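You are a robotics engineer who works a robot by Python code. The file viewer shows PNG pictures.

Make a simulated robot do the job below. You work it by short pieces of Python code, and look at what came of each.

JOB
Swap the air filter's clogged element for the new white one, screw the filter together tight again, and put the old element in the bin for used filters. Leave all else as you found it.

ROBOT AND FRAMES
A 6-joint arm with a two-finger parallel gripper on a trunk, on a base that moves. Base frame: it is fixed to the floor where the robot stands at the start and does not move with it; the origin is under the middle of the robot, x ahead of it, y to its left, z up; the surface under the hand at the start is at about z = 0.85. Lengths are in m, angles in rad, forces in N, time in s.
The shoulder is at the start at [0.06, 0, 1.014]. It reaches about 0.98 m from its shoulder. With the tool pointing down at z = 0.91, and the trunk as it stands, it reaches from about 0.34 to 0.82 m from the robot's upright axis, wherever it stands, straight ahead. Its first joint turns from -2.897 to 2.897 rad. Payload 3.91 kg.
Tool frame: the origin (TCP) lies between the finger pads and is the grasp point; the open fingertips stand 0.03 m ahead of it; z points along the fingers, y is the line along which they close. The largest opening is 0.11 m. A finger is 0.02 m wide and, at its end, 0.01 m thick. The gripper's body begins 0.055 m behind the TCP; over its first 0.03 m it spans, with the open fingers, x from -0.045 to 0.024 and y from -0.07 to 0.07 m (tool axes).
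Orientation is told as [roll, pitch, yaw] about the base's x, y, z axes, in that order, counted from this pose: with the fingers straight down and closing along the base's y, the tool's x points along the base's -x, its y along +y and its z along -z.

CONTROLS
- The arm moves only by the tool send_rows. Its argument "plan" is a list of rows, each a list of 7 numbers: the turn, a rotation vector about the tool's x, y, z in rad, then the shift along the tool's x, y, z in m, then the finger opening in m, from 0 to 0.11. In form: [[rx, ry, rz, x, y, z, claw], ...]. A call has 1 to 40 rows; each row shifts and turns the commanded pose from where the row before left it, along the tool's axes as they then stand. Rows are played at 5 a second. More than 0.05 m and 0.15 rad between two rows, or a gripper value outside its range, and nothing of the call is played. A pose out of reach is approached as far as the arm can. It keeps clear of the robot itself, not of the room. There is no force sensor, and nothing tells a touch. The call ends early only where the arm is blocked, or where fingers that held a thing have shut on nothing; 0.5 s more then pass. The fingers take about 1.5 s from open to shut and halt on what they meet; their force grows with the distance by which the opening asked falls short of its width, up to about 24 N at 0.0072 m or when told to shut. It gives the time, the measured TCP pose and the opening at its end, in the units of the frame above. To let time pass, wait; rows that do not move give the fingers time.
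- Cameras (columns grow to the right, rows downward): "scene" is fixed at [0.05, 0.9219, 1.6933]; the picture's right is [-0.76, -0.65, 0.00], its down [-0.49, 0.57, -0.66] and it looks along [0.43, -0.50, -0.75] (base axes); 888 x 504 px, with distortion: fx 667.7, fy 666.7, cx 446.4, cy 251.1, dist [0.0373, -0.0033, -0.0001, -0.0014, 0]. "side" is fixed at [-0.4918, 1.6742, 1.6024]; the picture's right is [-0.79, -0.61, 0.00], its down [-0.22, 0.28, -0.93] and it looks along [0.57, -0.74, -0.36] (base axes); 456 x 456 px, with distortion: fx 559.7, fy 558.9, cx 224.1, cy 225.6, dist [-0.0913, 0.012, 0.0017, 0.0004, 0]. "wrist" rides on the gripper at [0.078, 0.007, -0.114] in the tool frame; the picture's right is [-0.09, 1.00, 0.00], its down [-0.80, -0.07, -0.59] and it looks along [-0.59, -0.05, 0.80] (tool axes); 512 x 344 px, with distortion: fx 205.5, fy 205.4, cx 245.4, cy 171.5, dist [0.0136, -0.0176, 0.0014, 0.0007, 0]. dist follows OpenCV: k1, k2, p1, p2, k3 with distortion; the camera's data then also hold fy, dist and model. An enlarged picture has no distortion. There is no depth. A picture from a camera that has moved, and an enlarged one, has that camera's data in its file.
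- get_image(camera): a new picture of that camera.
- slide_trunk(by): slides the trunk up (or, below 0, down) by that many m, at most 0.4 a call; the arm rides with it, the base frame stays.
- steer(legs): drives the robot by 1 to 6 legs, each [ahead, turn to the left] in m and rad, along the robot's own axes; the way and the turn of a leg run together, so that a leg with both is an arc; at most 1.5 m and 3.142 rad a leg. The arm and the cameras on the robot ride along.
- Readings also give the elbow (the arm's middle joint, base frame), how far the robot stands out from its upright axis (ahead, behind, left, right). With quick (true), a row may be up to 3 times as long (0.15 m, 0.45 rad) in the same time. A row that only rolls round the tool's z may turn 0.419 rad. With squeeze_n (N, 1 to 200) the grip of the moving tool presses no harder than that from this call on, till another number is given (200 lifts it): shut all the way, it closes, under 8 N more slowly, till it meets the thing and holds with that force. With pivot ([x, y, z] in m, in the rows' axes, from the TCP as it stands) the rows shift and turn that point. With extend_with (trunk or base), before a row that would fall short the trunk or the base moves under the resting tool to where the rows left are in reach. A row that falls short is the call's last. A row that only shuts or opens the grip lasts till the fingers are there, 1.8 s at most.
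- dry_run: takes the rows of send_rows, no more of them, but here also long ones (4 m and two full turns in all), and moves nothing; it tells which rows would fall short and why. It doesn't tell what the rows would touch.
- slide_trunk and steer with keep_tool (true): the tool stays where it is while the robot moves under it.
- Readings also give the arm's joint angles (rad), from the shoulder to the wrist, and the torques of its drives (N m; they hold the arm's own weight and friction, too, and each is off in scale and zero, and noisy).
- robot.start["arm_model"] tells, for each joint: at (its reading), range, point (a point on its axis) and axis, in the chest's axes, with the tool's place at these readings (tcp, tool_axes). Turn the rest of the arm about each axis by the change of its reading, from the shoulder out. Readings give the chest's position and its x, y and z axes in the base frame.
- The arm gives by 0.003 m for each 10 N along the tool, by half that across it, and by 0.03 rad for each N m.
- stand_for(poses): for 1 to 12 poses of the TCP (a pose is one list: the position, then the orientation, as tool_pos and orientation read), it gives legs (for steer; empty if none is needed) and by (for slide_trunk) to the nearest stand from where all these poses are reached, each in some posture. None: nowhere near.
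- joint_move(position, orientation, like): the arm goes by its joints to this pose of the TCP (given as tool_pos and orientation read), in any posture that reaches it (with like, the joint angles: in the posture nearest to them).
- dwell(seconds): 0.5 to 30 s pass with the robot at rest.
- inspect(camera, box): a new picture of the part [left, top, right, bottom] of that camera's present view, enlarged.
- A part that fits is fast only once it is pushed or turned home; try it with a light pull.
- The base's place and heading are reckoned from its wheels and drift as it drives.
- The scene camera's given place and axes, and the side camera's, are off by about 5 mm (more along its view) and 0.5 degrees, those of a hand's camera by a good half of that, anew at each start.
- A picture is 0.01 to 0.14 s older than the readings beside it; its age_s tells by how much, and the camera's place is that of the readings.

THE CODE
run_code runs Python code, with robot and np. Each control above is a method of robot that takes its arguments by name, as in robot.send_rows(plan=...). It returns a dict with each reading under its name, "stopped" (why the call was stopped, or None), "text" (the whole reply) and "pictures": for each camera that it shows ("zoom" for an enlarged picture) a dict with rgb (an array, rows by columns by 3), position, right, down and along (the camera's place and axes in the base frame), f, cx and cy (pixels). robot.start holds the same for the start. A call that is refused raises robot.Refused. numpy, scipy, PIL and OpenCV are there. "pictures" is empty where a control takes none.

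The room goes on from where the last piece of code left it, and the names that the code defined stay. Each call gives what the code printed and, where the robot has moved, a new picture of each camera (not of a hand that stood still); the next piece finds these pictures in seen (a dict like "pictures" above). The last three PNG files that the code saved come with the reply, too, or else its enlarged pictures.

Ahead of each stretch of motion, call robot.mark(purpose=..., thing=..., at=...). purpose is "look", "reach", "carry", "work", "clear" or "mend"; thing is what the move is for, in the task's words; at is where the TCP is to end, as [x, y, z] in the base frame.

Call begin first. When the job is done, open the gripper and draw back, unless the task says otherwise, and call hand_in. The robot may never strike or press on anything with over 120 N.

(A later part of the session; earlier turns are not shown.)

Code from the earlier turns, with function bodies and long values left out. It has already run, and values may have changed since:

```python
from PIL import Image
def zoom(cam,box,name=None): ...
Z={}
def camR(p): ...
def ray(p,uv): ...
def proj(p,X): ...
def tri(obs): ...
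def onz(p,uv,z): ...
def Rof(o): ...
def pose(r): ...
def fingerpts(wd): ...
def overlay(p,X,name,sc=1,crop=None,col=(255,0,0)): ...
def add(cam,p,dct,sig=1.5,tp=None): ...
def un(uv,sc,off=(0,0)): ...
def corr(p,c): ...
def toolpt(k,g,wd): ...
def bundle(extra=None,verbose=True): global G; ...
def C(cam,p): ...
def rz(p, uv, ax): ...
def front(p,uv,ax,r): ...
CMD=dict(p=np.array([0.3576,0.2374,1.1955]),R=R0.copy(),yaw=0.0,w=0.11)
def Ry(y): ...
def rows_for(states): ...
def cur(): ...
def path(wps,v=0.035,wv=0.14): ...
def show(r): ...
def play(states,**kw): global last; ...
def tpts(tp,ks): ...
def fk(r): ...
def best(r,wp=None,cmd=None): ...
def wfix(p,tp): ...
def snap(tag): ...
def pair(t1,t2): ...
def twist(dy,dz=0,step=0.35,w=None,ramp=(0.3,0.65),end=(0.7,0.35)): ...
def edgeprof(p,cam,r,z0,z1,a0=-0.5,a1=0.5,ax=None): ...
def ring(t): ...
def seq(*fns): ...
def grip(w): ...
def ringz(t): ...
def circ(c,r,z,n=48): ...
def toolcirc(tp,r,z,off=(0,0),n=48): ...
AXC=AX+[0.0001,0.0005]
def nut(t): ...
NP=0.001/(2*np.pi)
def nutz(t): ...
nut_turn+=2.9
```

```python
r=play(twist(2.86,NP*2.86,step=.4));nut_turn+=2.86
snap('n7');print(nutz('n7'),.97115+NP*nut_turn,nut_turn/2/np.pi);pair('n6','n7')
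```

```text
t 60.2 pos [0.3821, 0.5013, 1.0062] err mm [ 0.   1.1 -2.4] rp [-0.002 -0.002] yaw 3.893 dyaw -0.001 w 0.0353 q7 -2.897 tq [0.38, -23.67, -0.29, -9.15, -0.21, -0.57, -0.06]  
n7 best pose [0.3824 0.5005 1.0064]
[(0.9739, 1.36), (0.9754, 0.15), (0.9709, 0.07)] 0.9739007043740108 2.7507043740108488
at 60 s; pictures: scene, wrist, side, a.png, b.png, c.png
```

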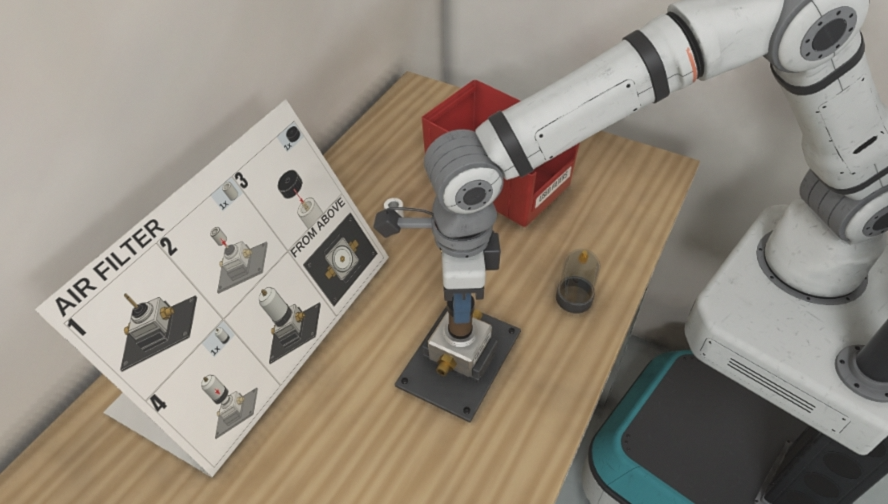

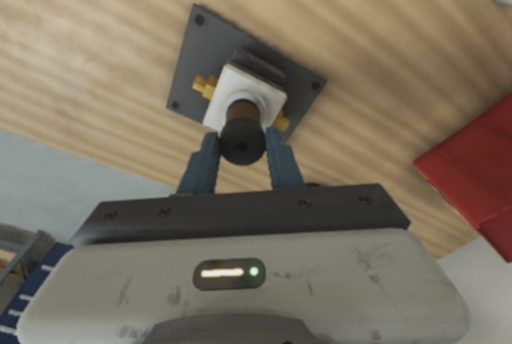

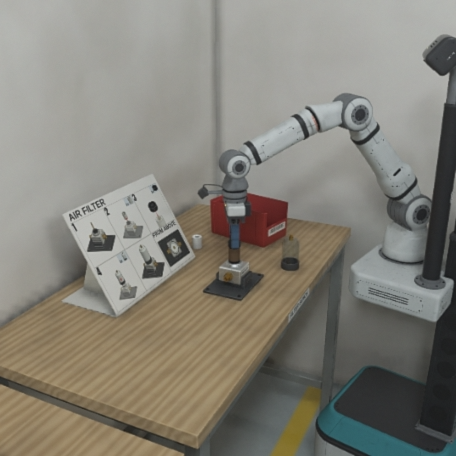

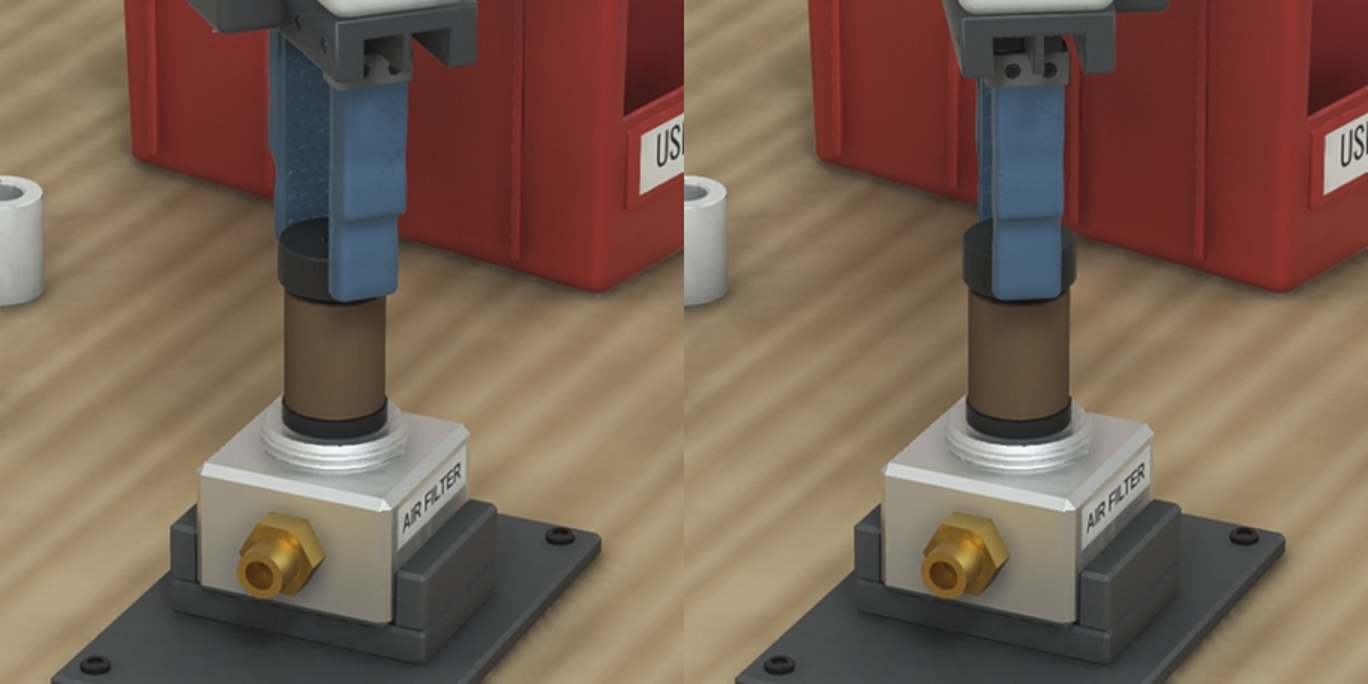

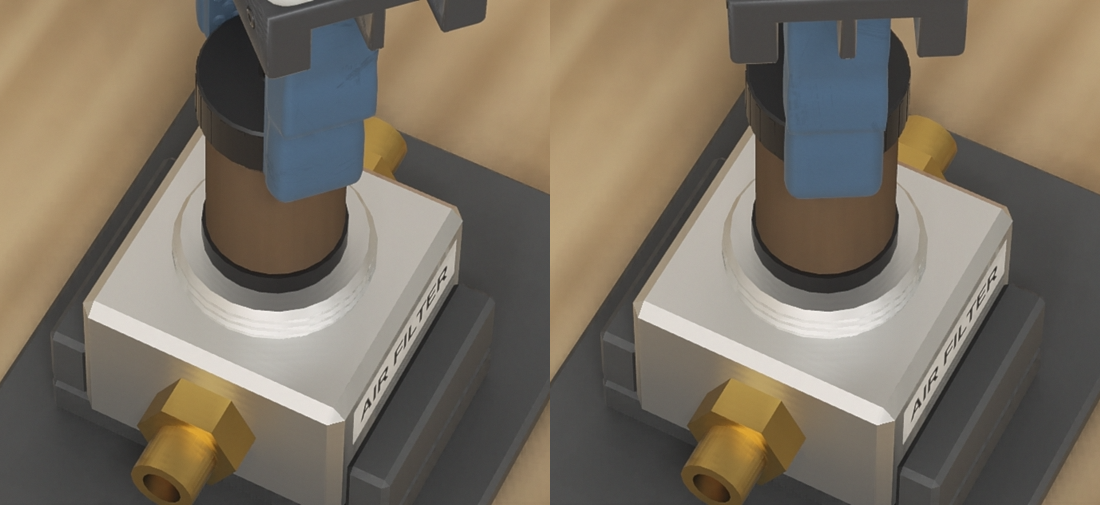

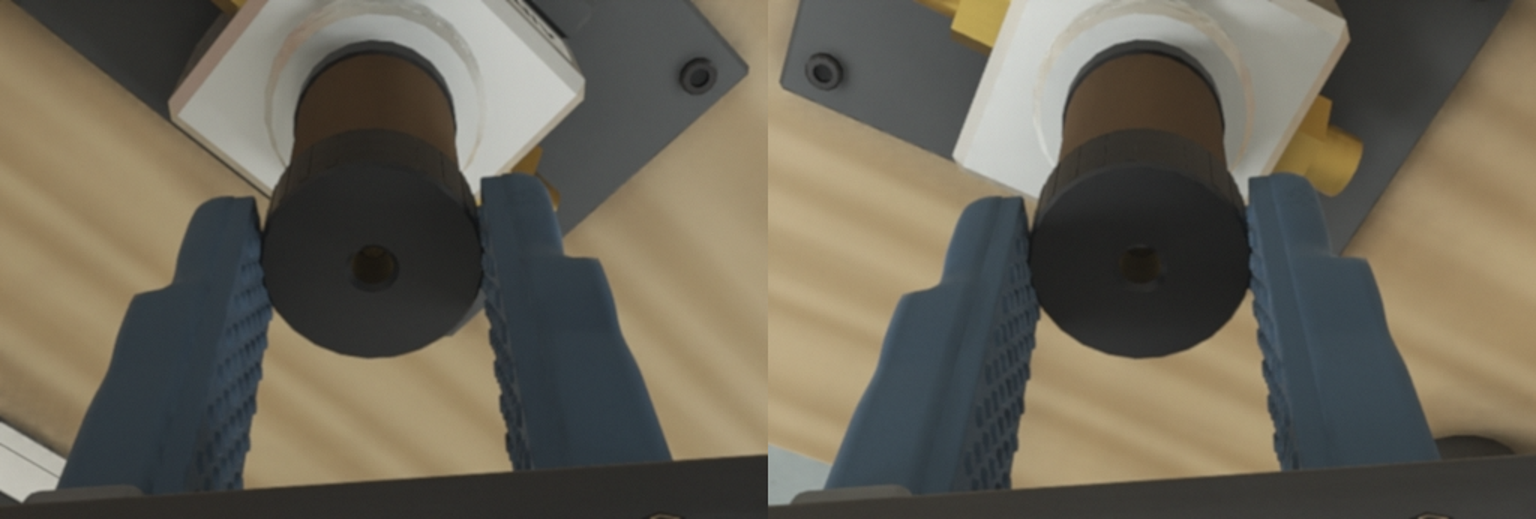

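```python
r=play(seq(lambda:grip(0.049),lambda:twist(-5.76,1.0063-CMD['p'][2],step=.41),lambda:grip(0),lambda:twist(2.4,NP*2.4+0.002,step=.4)));nut_turn+=2.4
snap('n8');print(nutz('n8'),.97115+NP*nut_turn,nut_turn/2/np.pi);pair('n7','n8')
```

```text
t 67.2 pos [0.3822, 0.5007, 1.0053] err mm [ 0.1  0.5 -3.4] rp [-0.001 -0.001] yaw 0.533 dyaw 0.001 w 0.0353 q7 0.466 tq [-0.11, -24.74, -0.34, -10.17, -0.17, -0.32, -0.04]  
n8 best pose [0.3826 0.5004 1.0046]
[(0.97835, 0.7), (0.9743, 0.56), (0.97555, 0.09)] 0.9742826762374314 3.1326762374313972
at 67 s; pictures: scene, wrist, side, a.png, b.png, c.png
```

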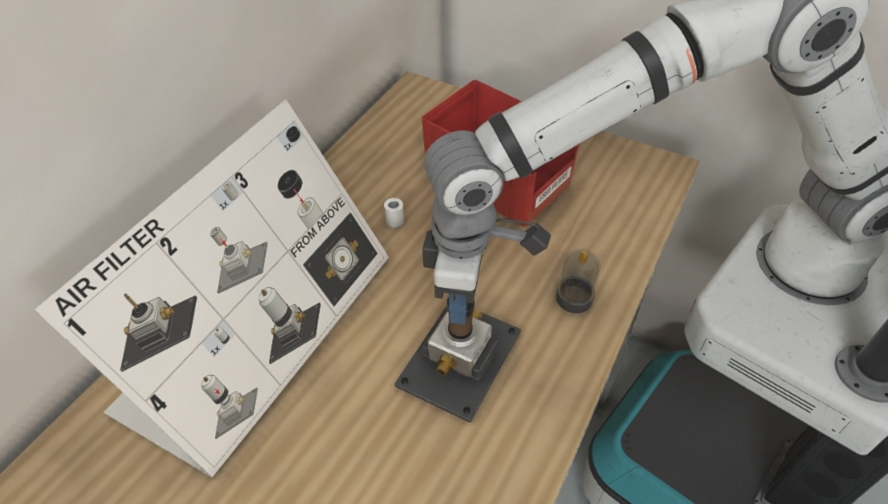

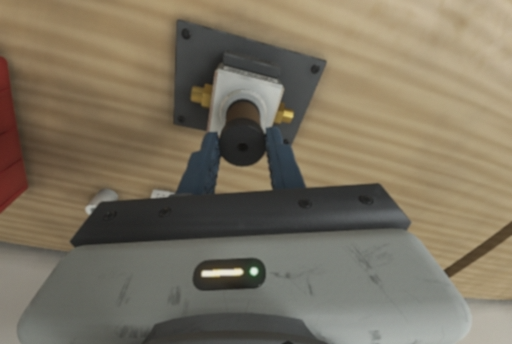

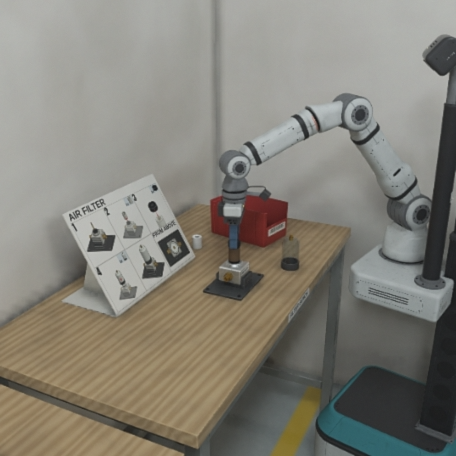

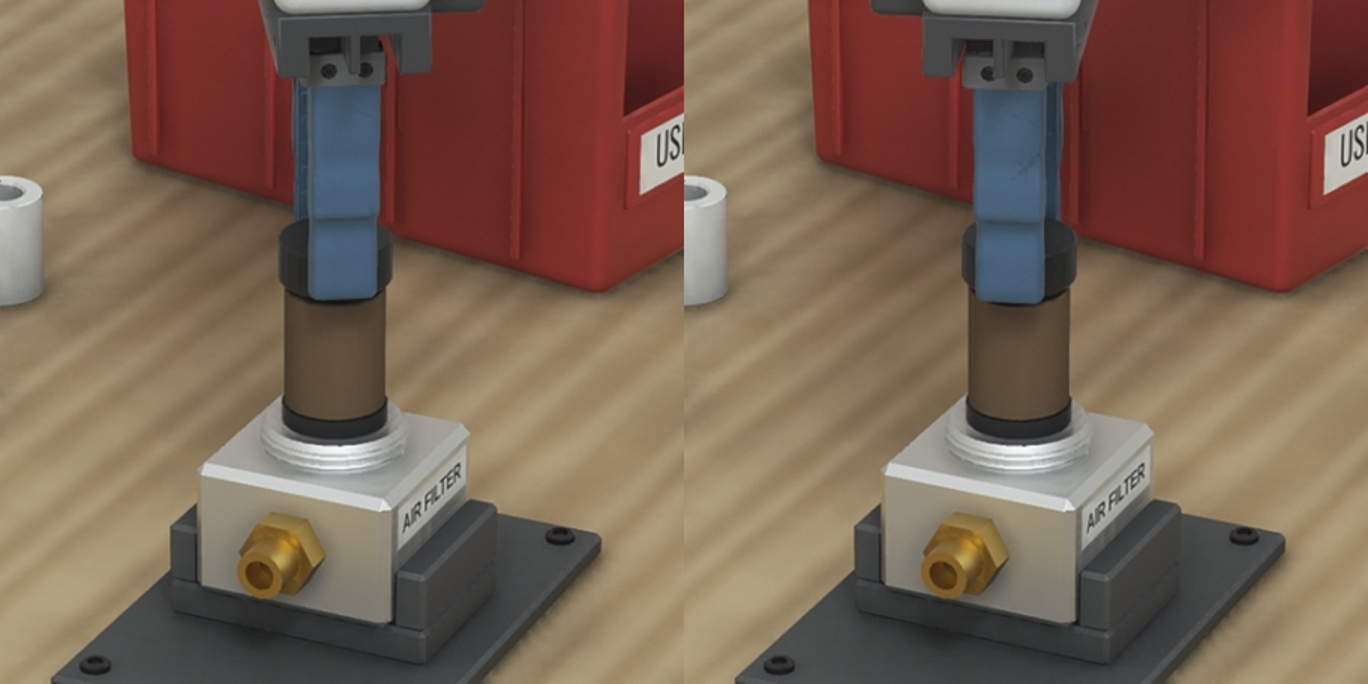

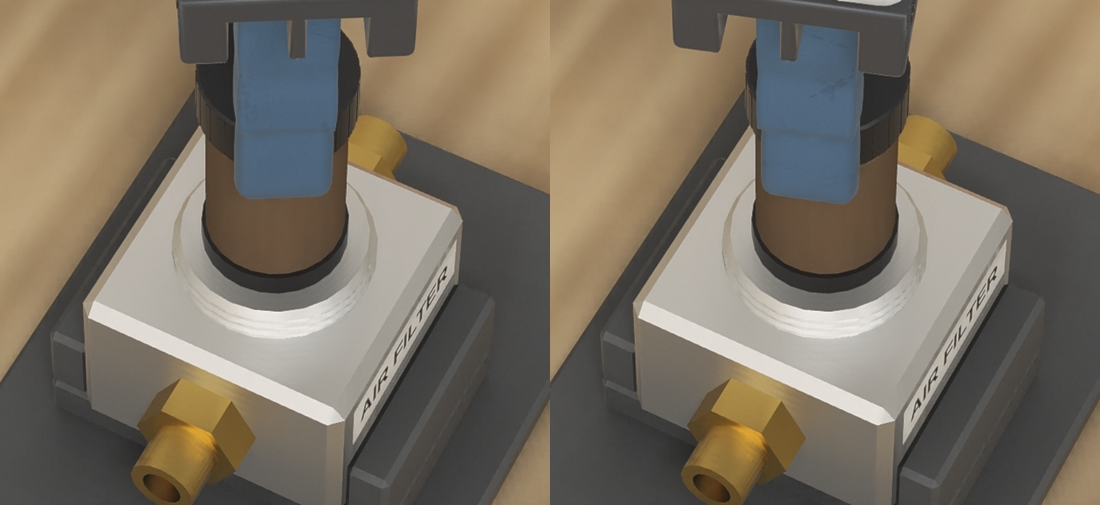

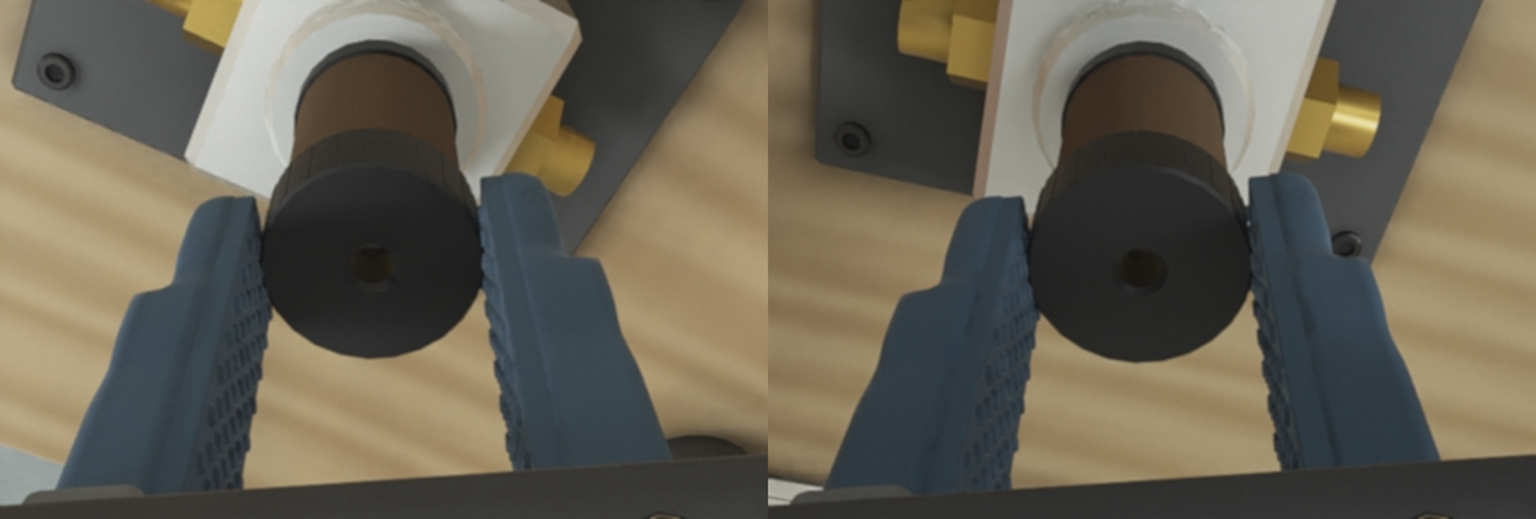

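```python
r=play(twist(3.36,NP*3.36,step=.4));nut_turn+=3.36
snap('n9');print(nutz('n9'),.97115+NP*nut_turn,nut_turn/2/np.pi);pair('n8','n9')
```

```text
t 69.8 pos [0.382, 0.5005, 1.0058] err mm [-0.1  0.3 -3.4] rp [ 0.    -0.002] yaw 3.893 dyaw 0.004 w 0.0353 q7 -2.899 tq [-0.04, -25.99, -0.26, -11.61, -0.26, -0.34, -0.06]  
n9 best pose [0.3825 0.5    1.0059]
[(0.9748, 1.3), (0.9761, 0.15), (0.97745, 0.04)] 0.9748174368462201 3.6674368462201654
at 70 s; pictures: scene, wrist, side, a.png, b.png, c.png
```

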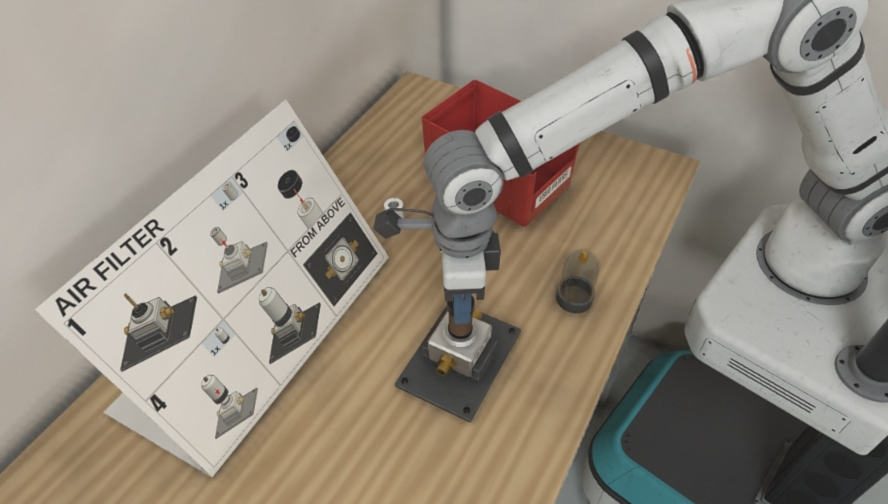

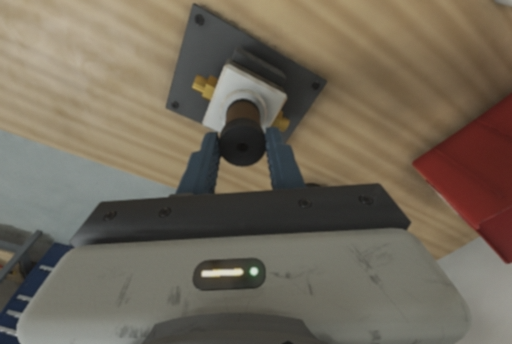

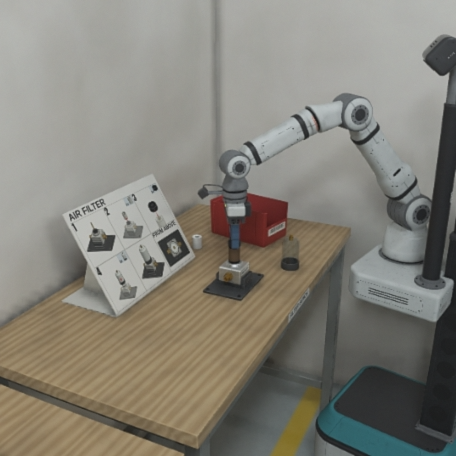

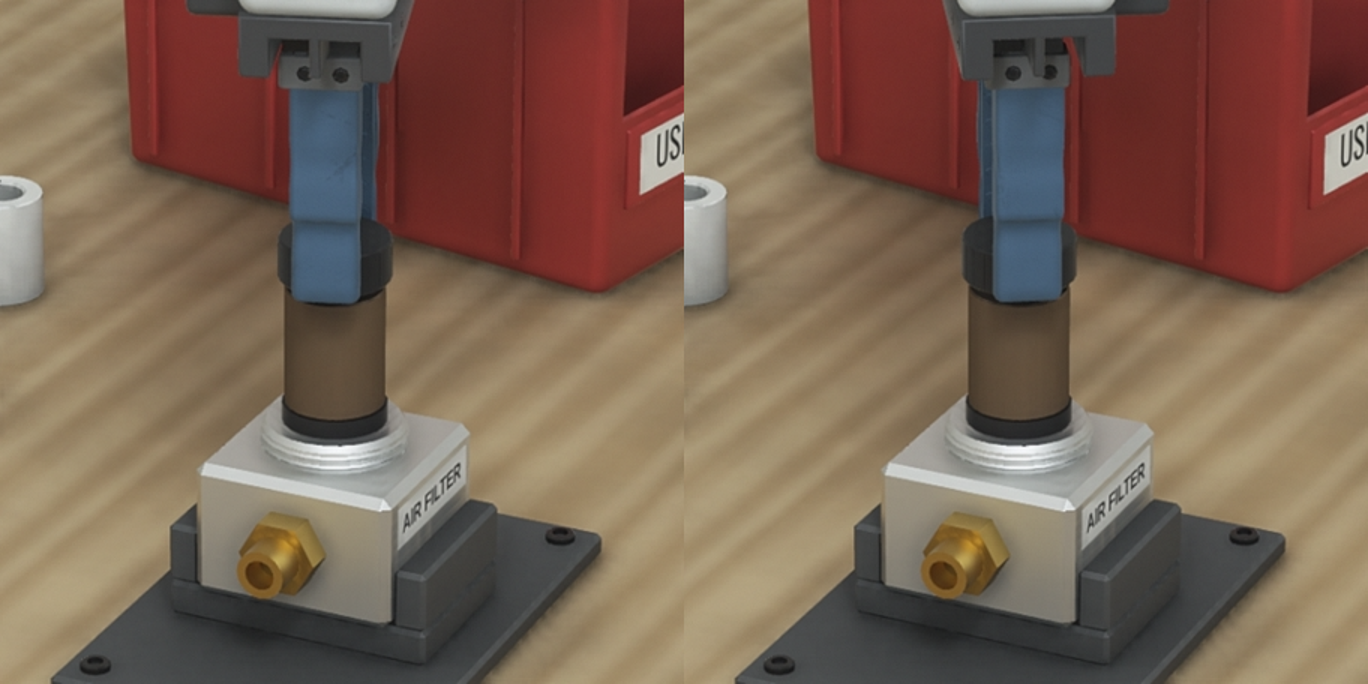

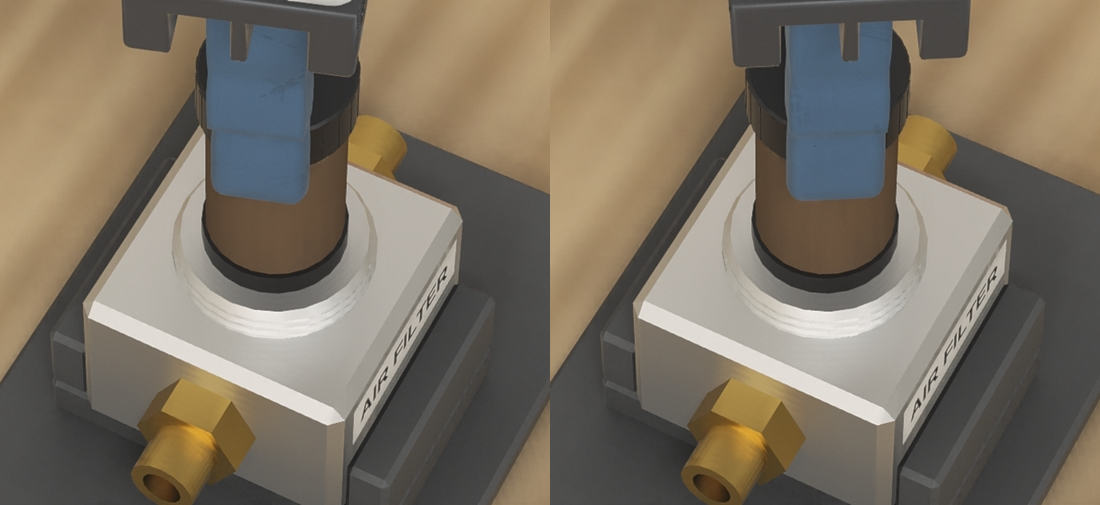

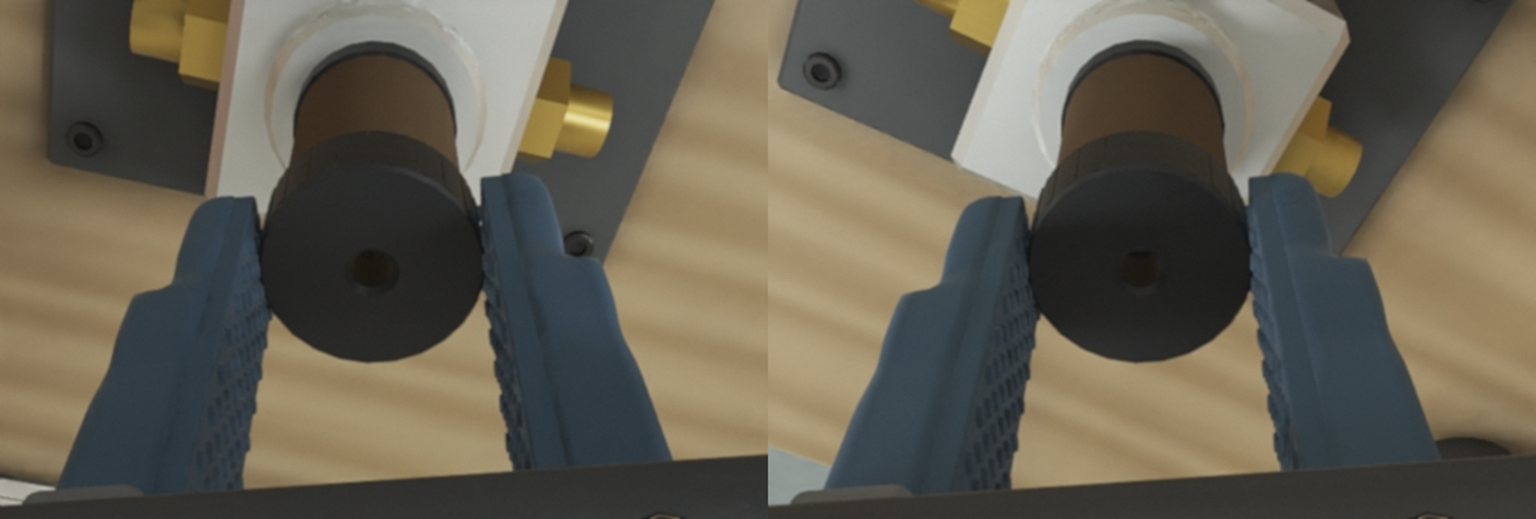

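```python
r=play(seq(lambda:grip(0.049),lambda:twist(-5.76,1.0082-CMD['p'][2],step=.41),lambda:grip(0),lambda:twist(3.2,NP*3.2+0.0018,step=.4)));nut_turn+=3.2
snap('n10');print(nutz('n10'),.97115+NP*nut_turn,nut_turn/2/np.pi);pair('n9','n10')
```

```text
t 77.1 pos [0.382, 0.5001, 1.0105] err mm [-0.1 -0.1 -0. ] rp [ 0.    -0.002] yaw 1.333 dyaw -0.000 w 0.035 q7 -0.333 tq [0.08, -21.03, -0.35, -8.24, -0.23, -0.05, 0.03]  
n10 best pose [0.3826 0.4998 1.0105]
[(0.97685, 0.77), (0.979, 0.3), (0.9747, 0.28)] 0.9753267326641142 4.176732664114231
at 77 s; pictures: scene, wrist, side, a.png, b.png, c.png
```

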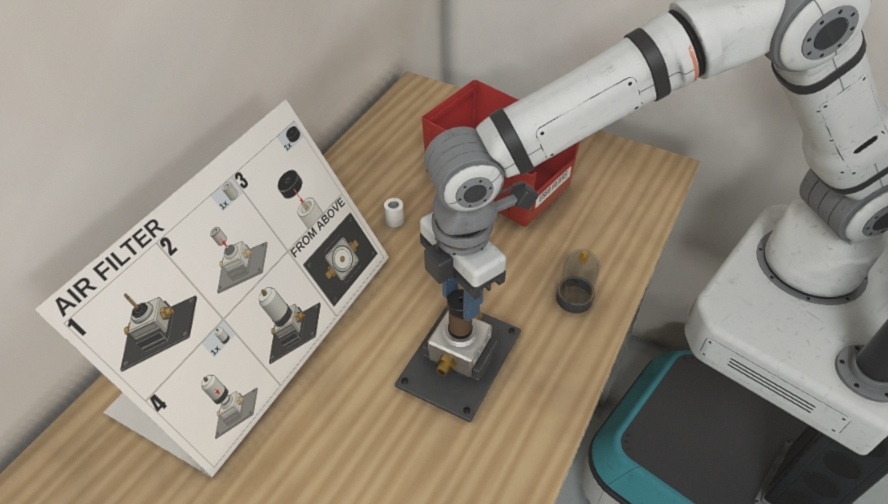

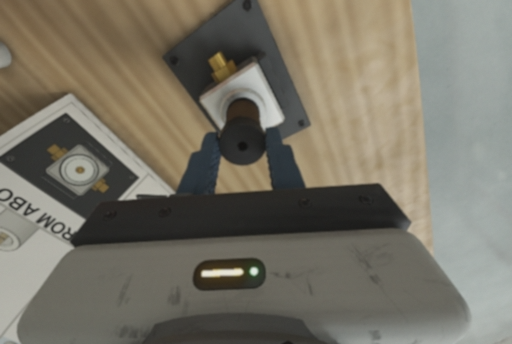

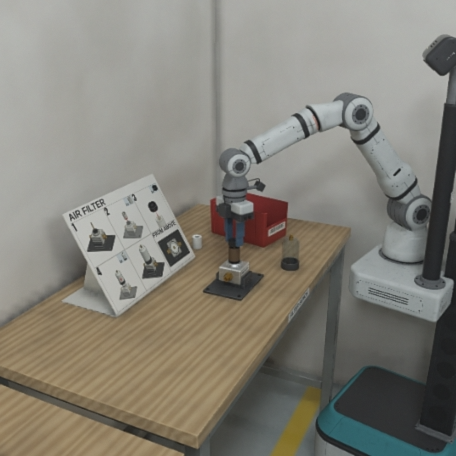

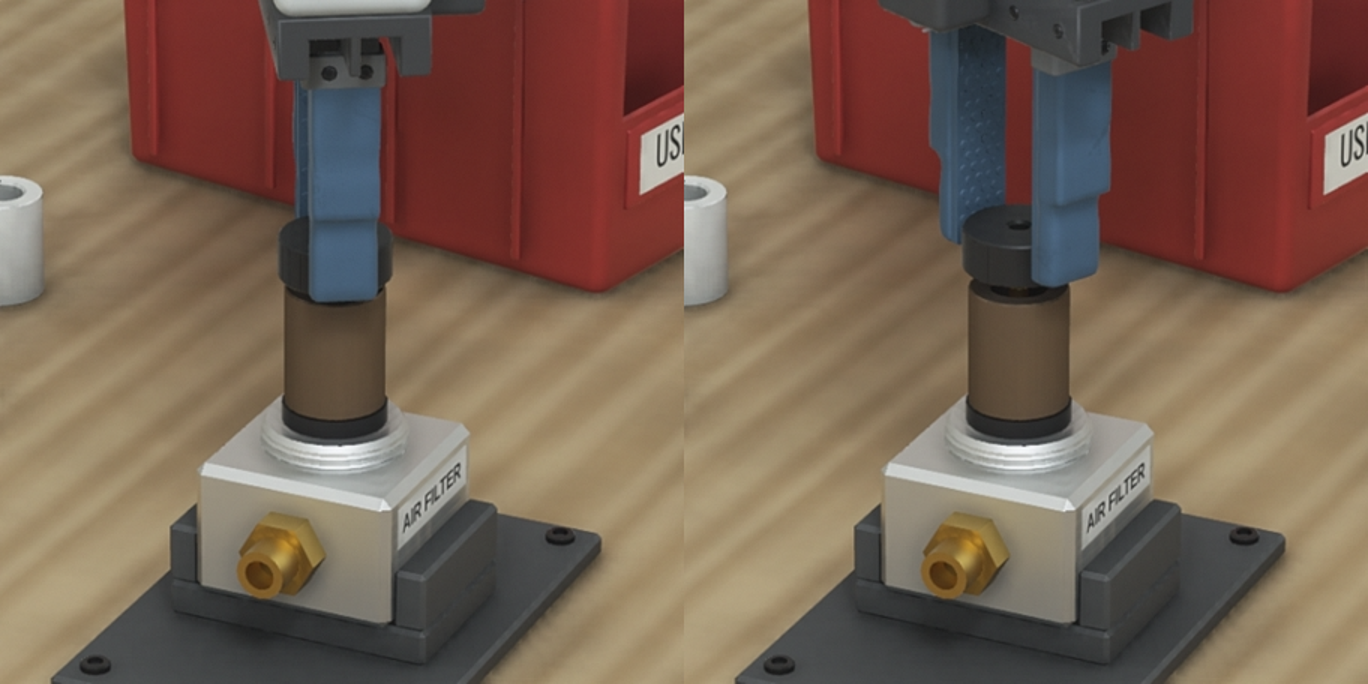

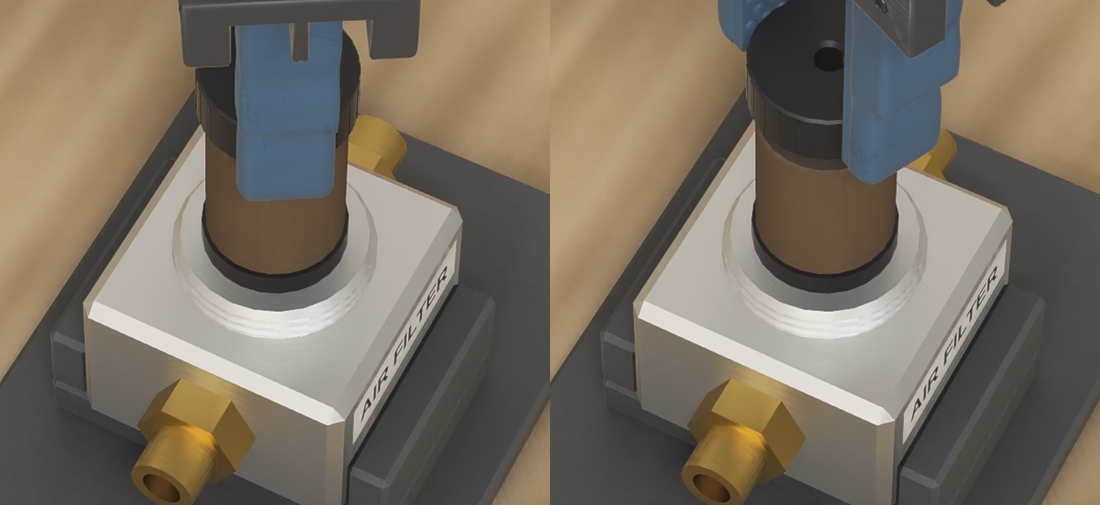

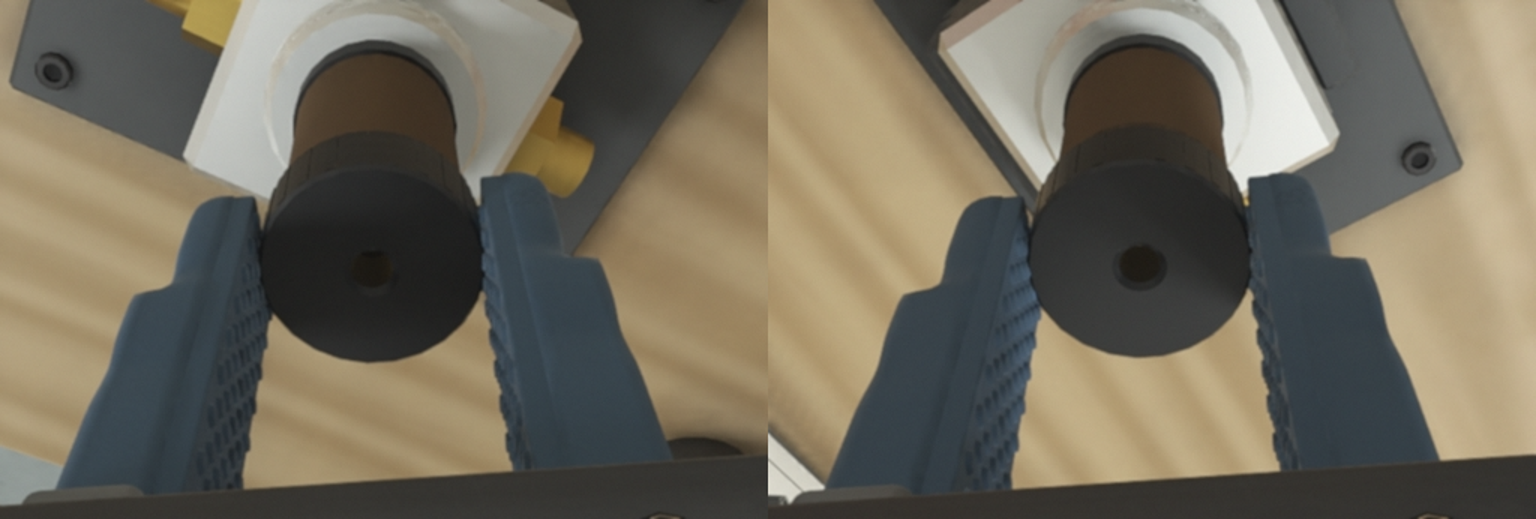

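```python
NPOS=np.array([0.45,0.355]);y=CMD['yaw']
robot.mark(purpose='carry',thing="the black nut, to the table beside the filter",at=[*NPOS,0.882])
st=[[*AXC,1.016,y,0]]
st=seq(lambda:st,lambda:path([[*AXC,1.03,y+.03,0],[0.392,0.478,1.045,y+.2,0],[0.437,0.383,1.0,1.85,0],[*NPOS,0.925,2.0,0],[*NPOS,0.889,2.0,0]],v=0.028),lambda:[[*NPOS,0.8845,2.0,0],[*NPOS,0.8822,2.0,0]])
print(robot.dry_run(plan=rows_for(st))['text'])
r=play(st);snap('e0')
Z['ns']=zoom('scene',[440,215,540,305],'a.png');Image.fromarray(Z['e0d']['rgb']).resize((912,912),Image.BICUBIC).save('b.png');Image.fromarray(Z['e0s']['rgb']).save('c.png')
```

```text
every row is in reach
t 80.3 pos [0.4507, 0.3558, 0.8834] err mm [0.7 0.8 1.2] rp [-0.005 -0.001] yaw 2.000 dyaw 0.001 w 0.035 q7 -1.26 tq [-0.54, -16.62, -0.33, -5.41, -0.17, -0.12, 0.0]  
e0 best pose [0.4508 0.3552 0.8835]
at 80 s; pictures: scene, wrist, side, a.png, b.png, c.png
```

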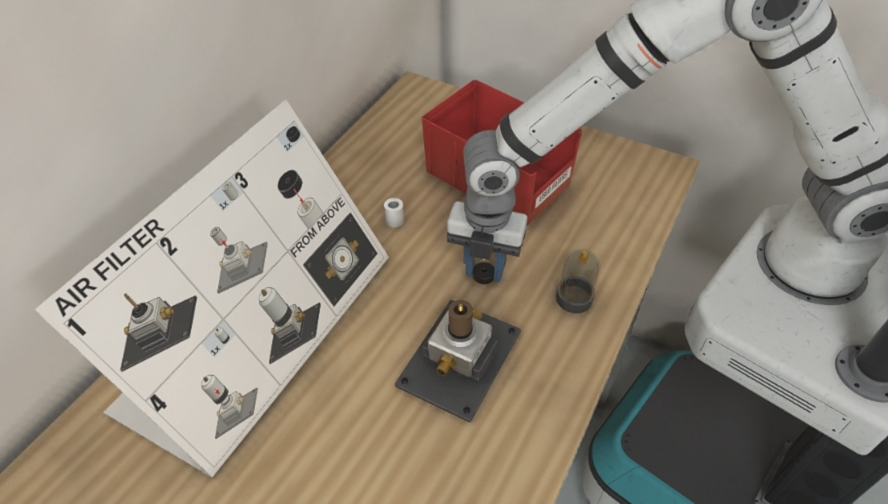

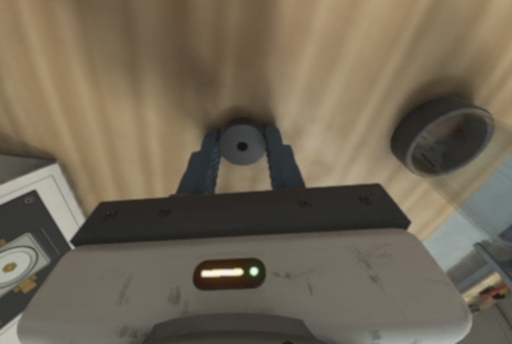

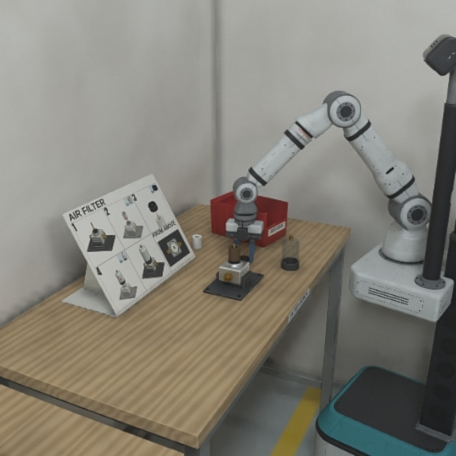

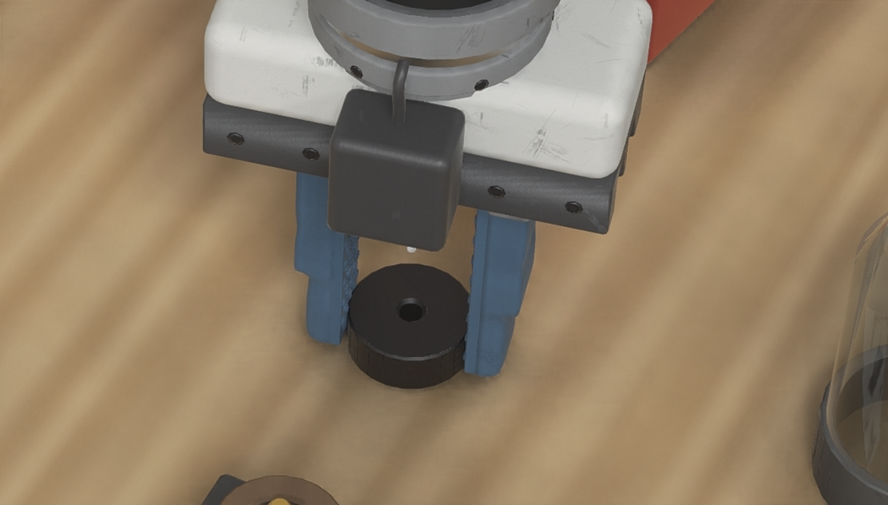

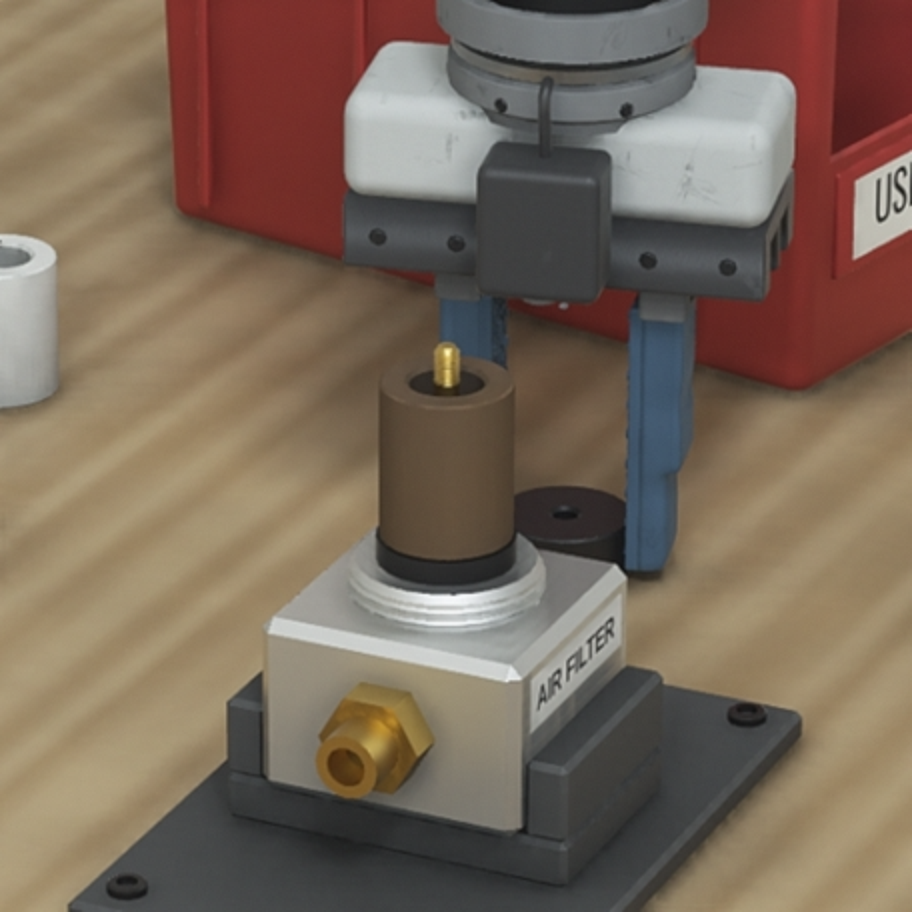

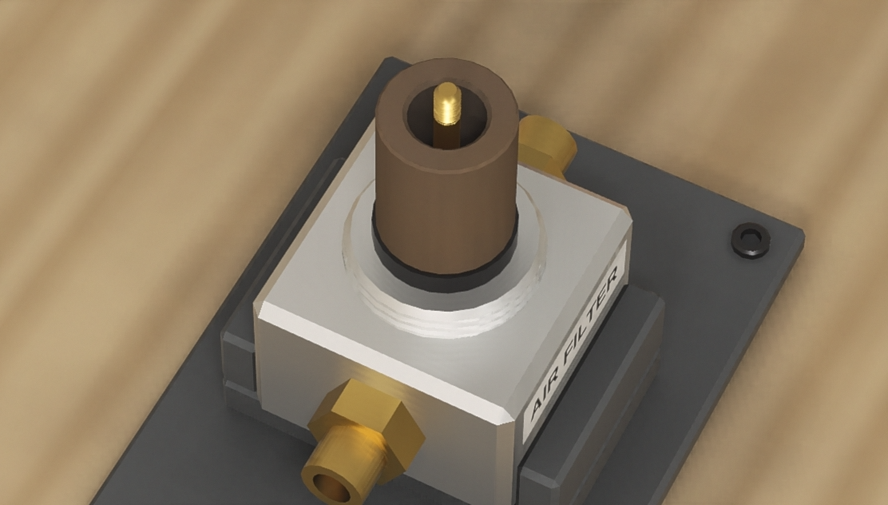

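```python
robot.mark(purpose='clear',thing="the black nut",at=[*NPOS,0.93])
r=play(grip(0.054))
robot.mark(purpose='reach',thing="the clogged element",at=[*AXC,0.979])
st=path([[*NPOS,0.92,2.0,.054],[0.441,0.375,0.995,2.0,.054],[0.408,0.445,1.04,2.0,.054],[0.3835,0.497,1.025,2.0,.054],[*AXC,1.0,2.0,.052],[*AXC,0.979,2.0,.05]],v=0.03)
print(np.array(st))
r=play(st+[[*AXC,0.979,2.0,0]],squeeze_n=14);snap('e1');pair('e0','e1')
```

```text
t 81.1 pos [0.4504, 0.3565, 0.8809] err mm [ 0.4  1.5 -1.3] rp [-0.003 -0.001] yaw 2.000 dyaw 0.001 w 0.0538 q7 -1.26 tq [0.12, -20.91, -0.2, -6.19, -0.15, 0.06, 0.0]  
[[0.45   0.355  0.8984 2.     0.054 ]
 [0.4499 0.3553 0.928  2.     0.054 ]
 [0.4476 0.3603 0.957  2.     0.054 ]
 [0.4434 0.3698 0.9846 2.     0.054 ]
 [0.4362 0.3853 1.0084 2.     0.054 ]
 [0.4261 0.4067 1.0261 2.     0.054 ]
 [0.4146 0.4311 1.0378 2.     0.054 ]
 [0.402  0.4576 1.0391 2.     0.054 ]
 [0.3897 0.4838 1.0333 2.     0.054 ]
 [0.3825 0.4994 1.0129 2.     0.0532]
 [0.3821 0.5002 0.9893 2.     0.051 ]
 [0.3821 0.5002 0.979  2.     0.05  ]]
t 85.2 pos [0.3822, 0.5003, 0.9772] err mm [ 0.1  0.1 -1.8] rp [0.    0.002] yaw 2.000 dyaw 0.000 w 0.0315 q7 -0.998 tq [-0.17, -20.99, -0.45, -7.88, -0.12, 0.1, -0.08]  
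e1 best pose [0.3822 0.4995 0.9773]
at 85 s; pictures: scene, wrist, side, a.png, b.png, c.png
```

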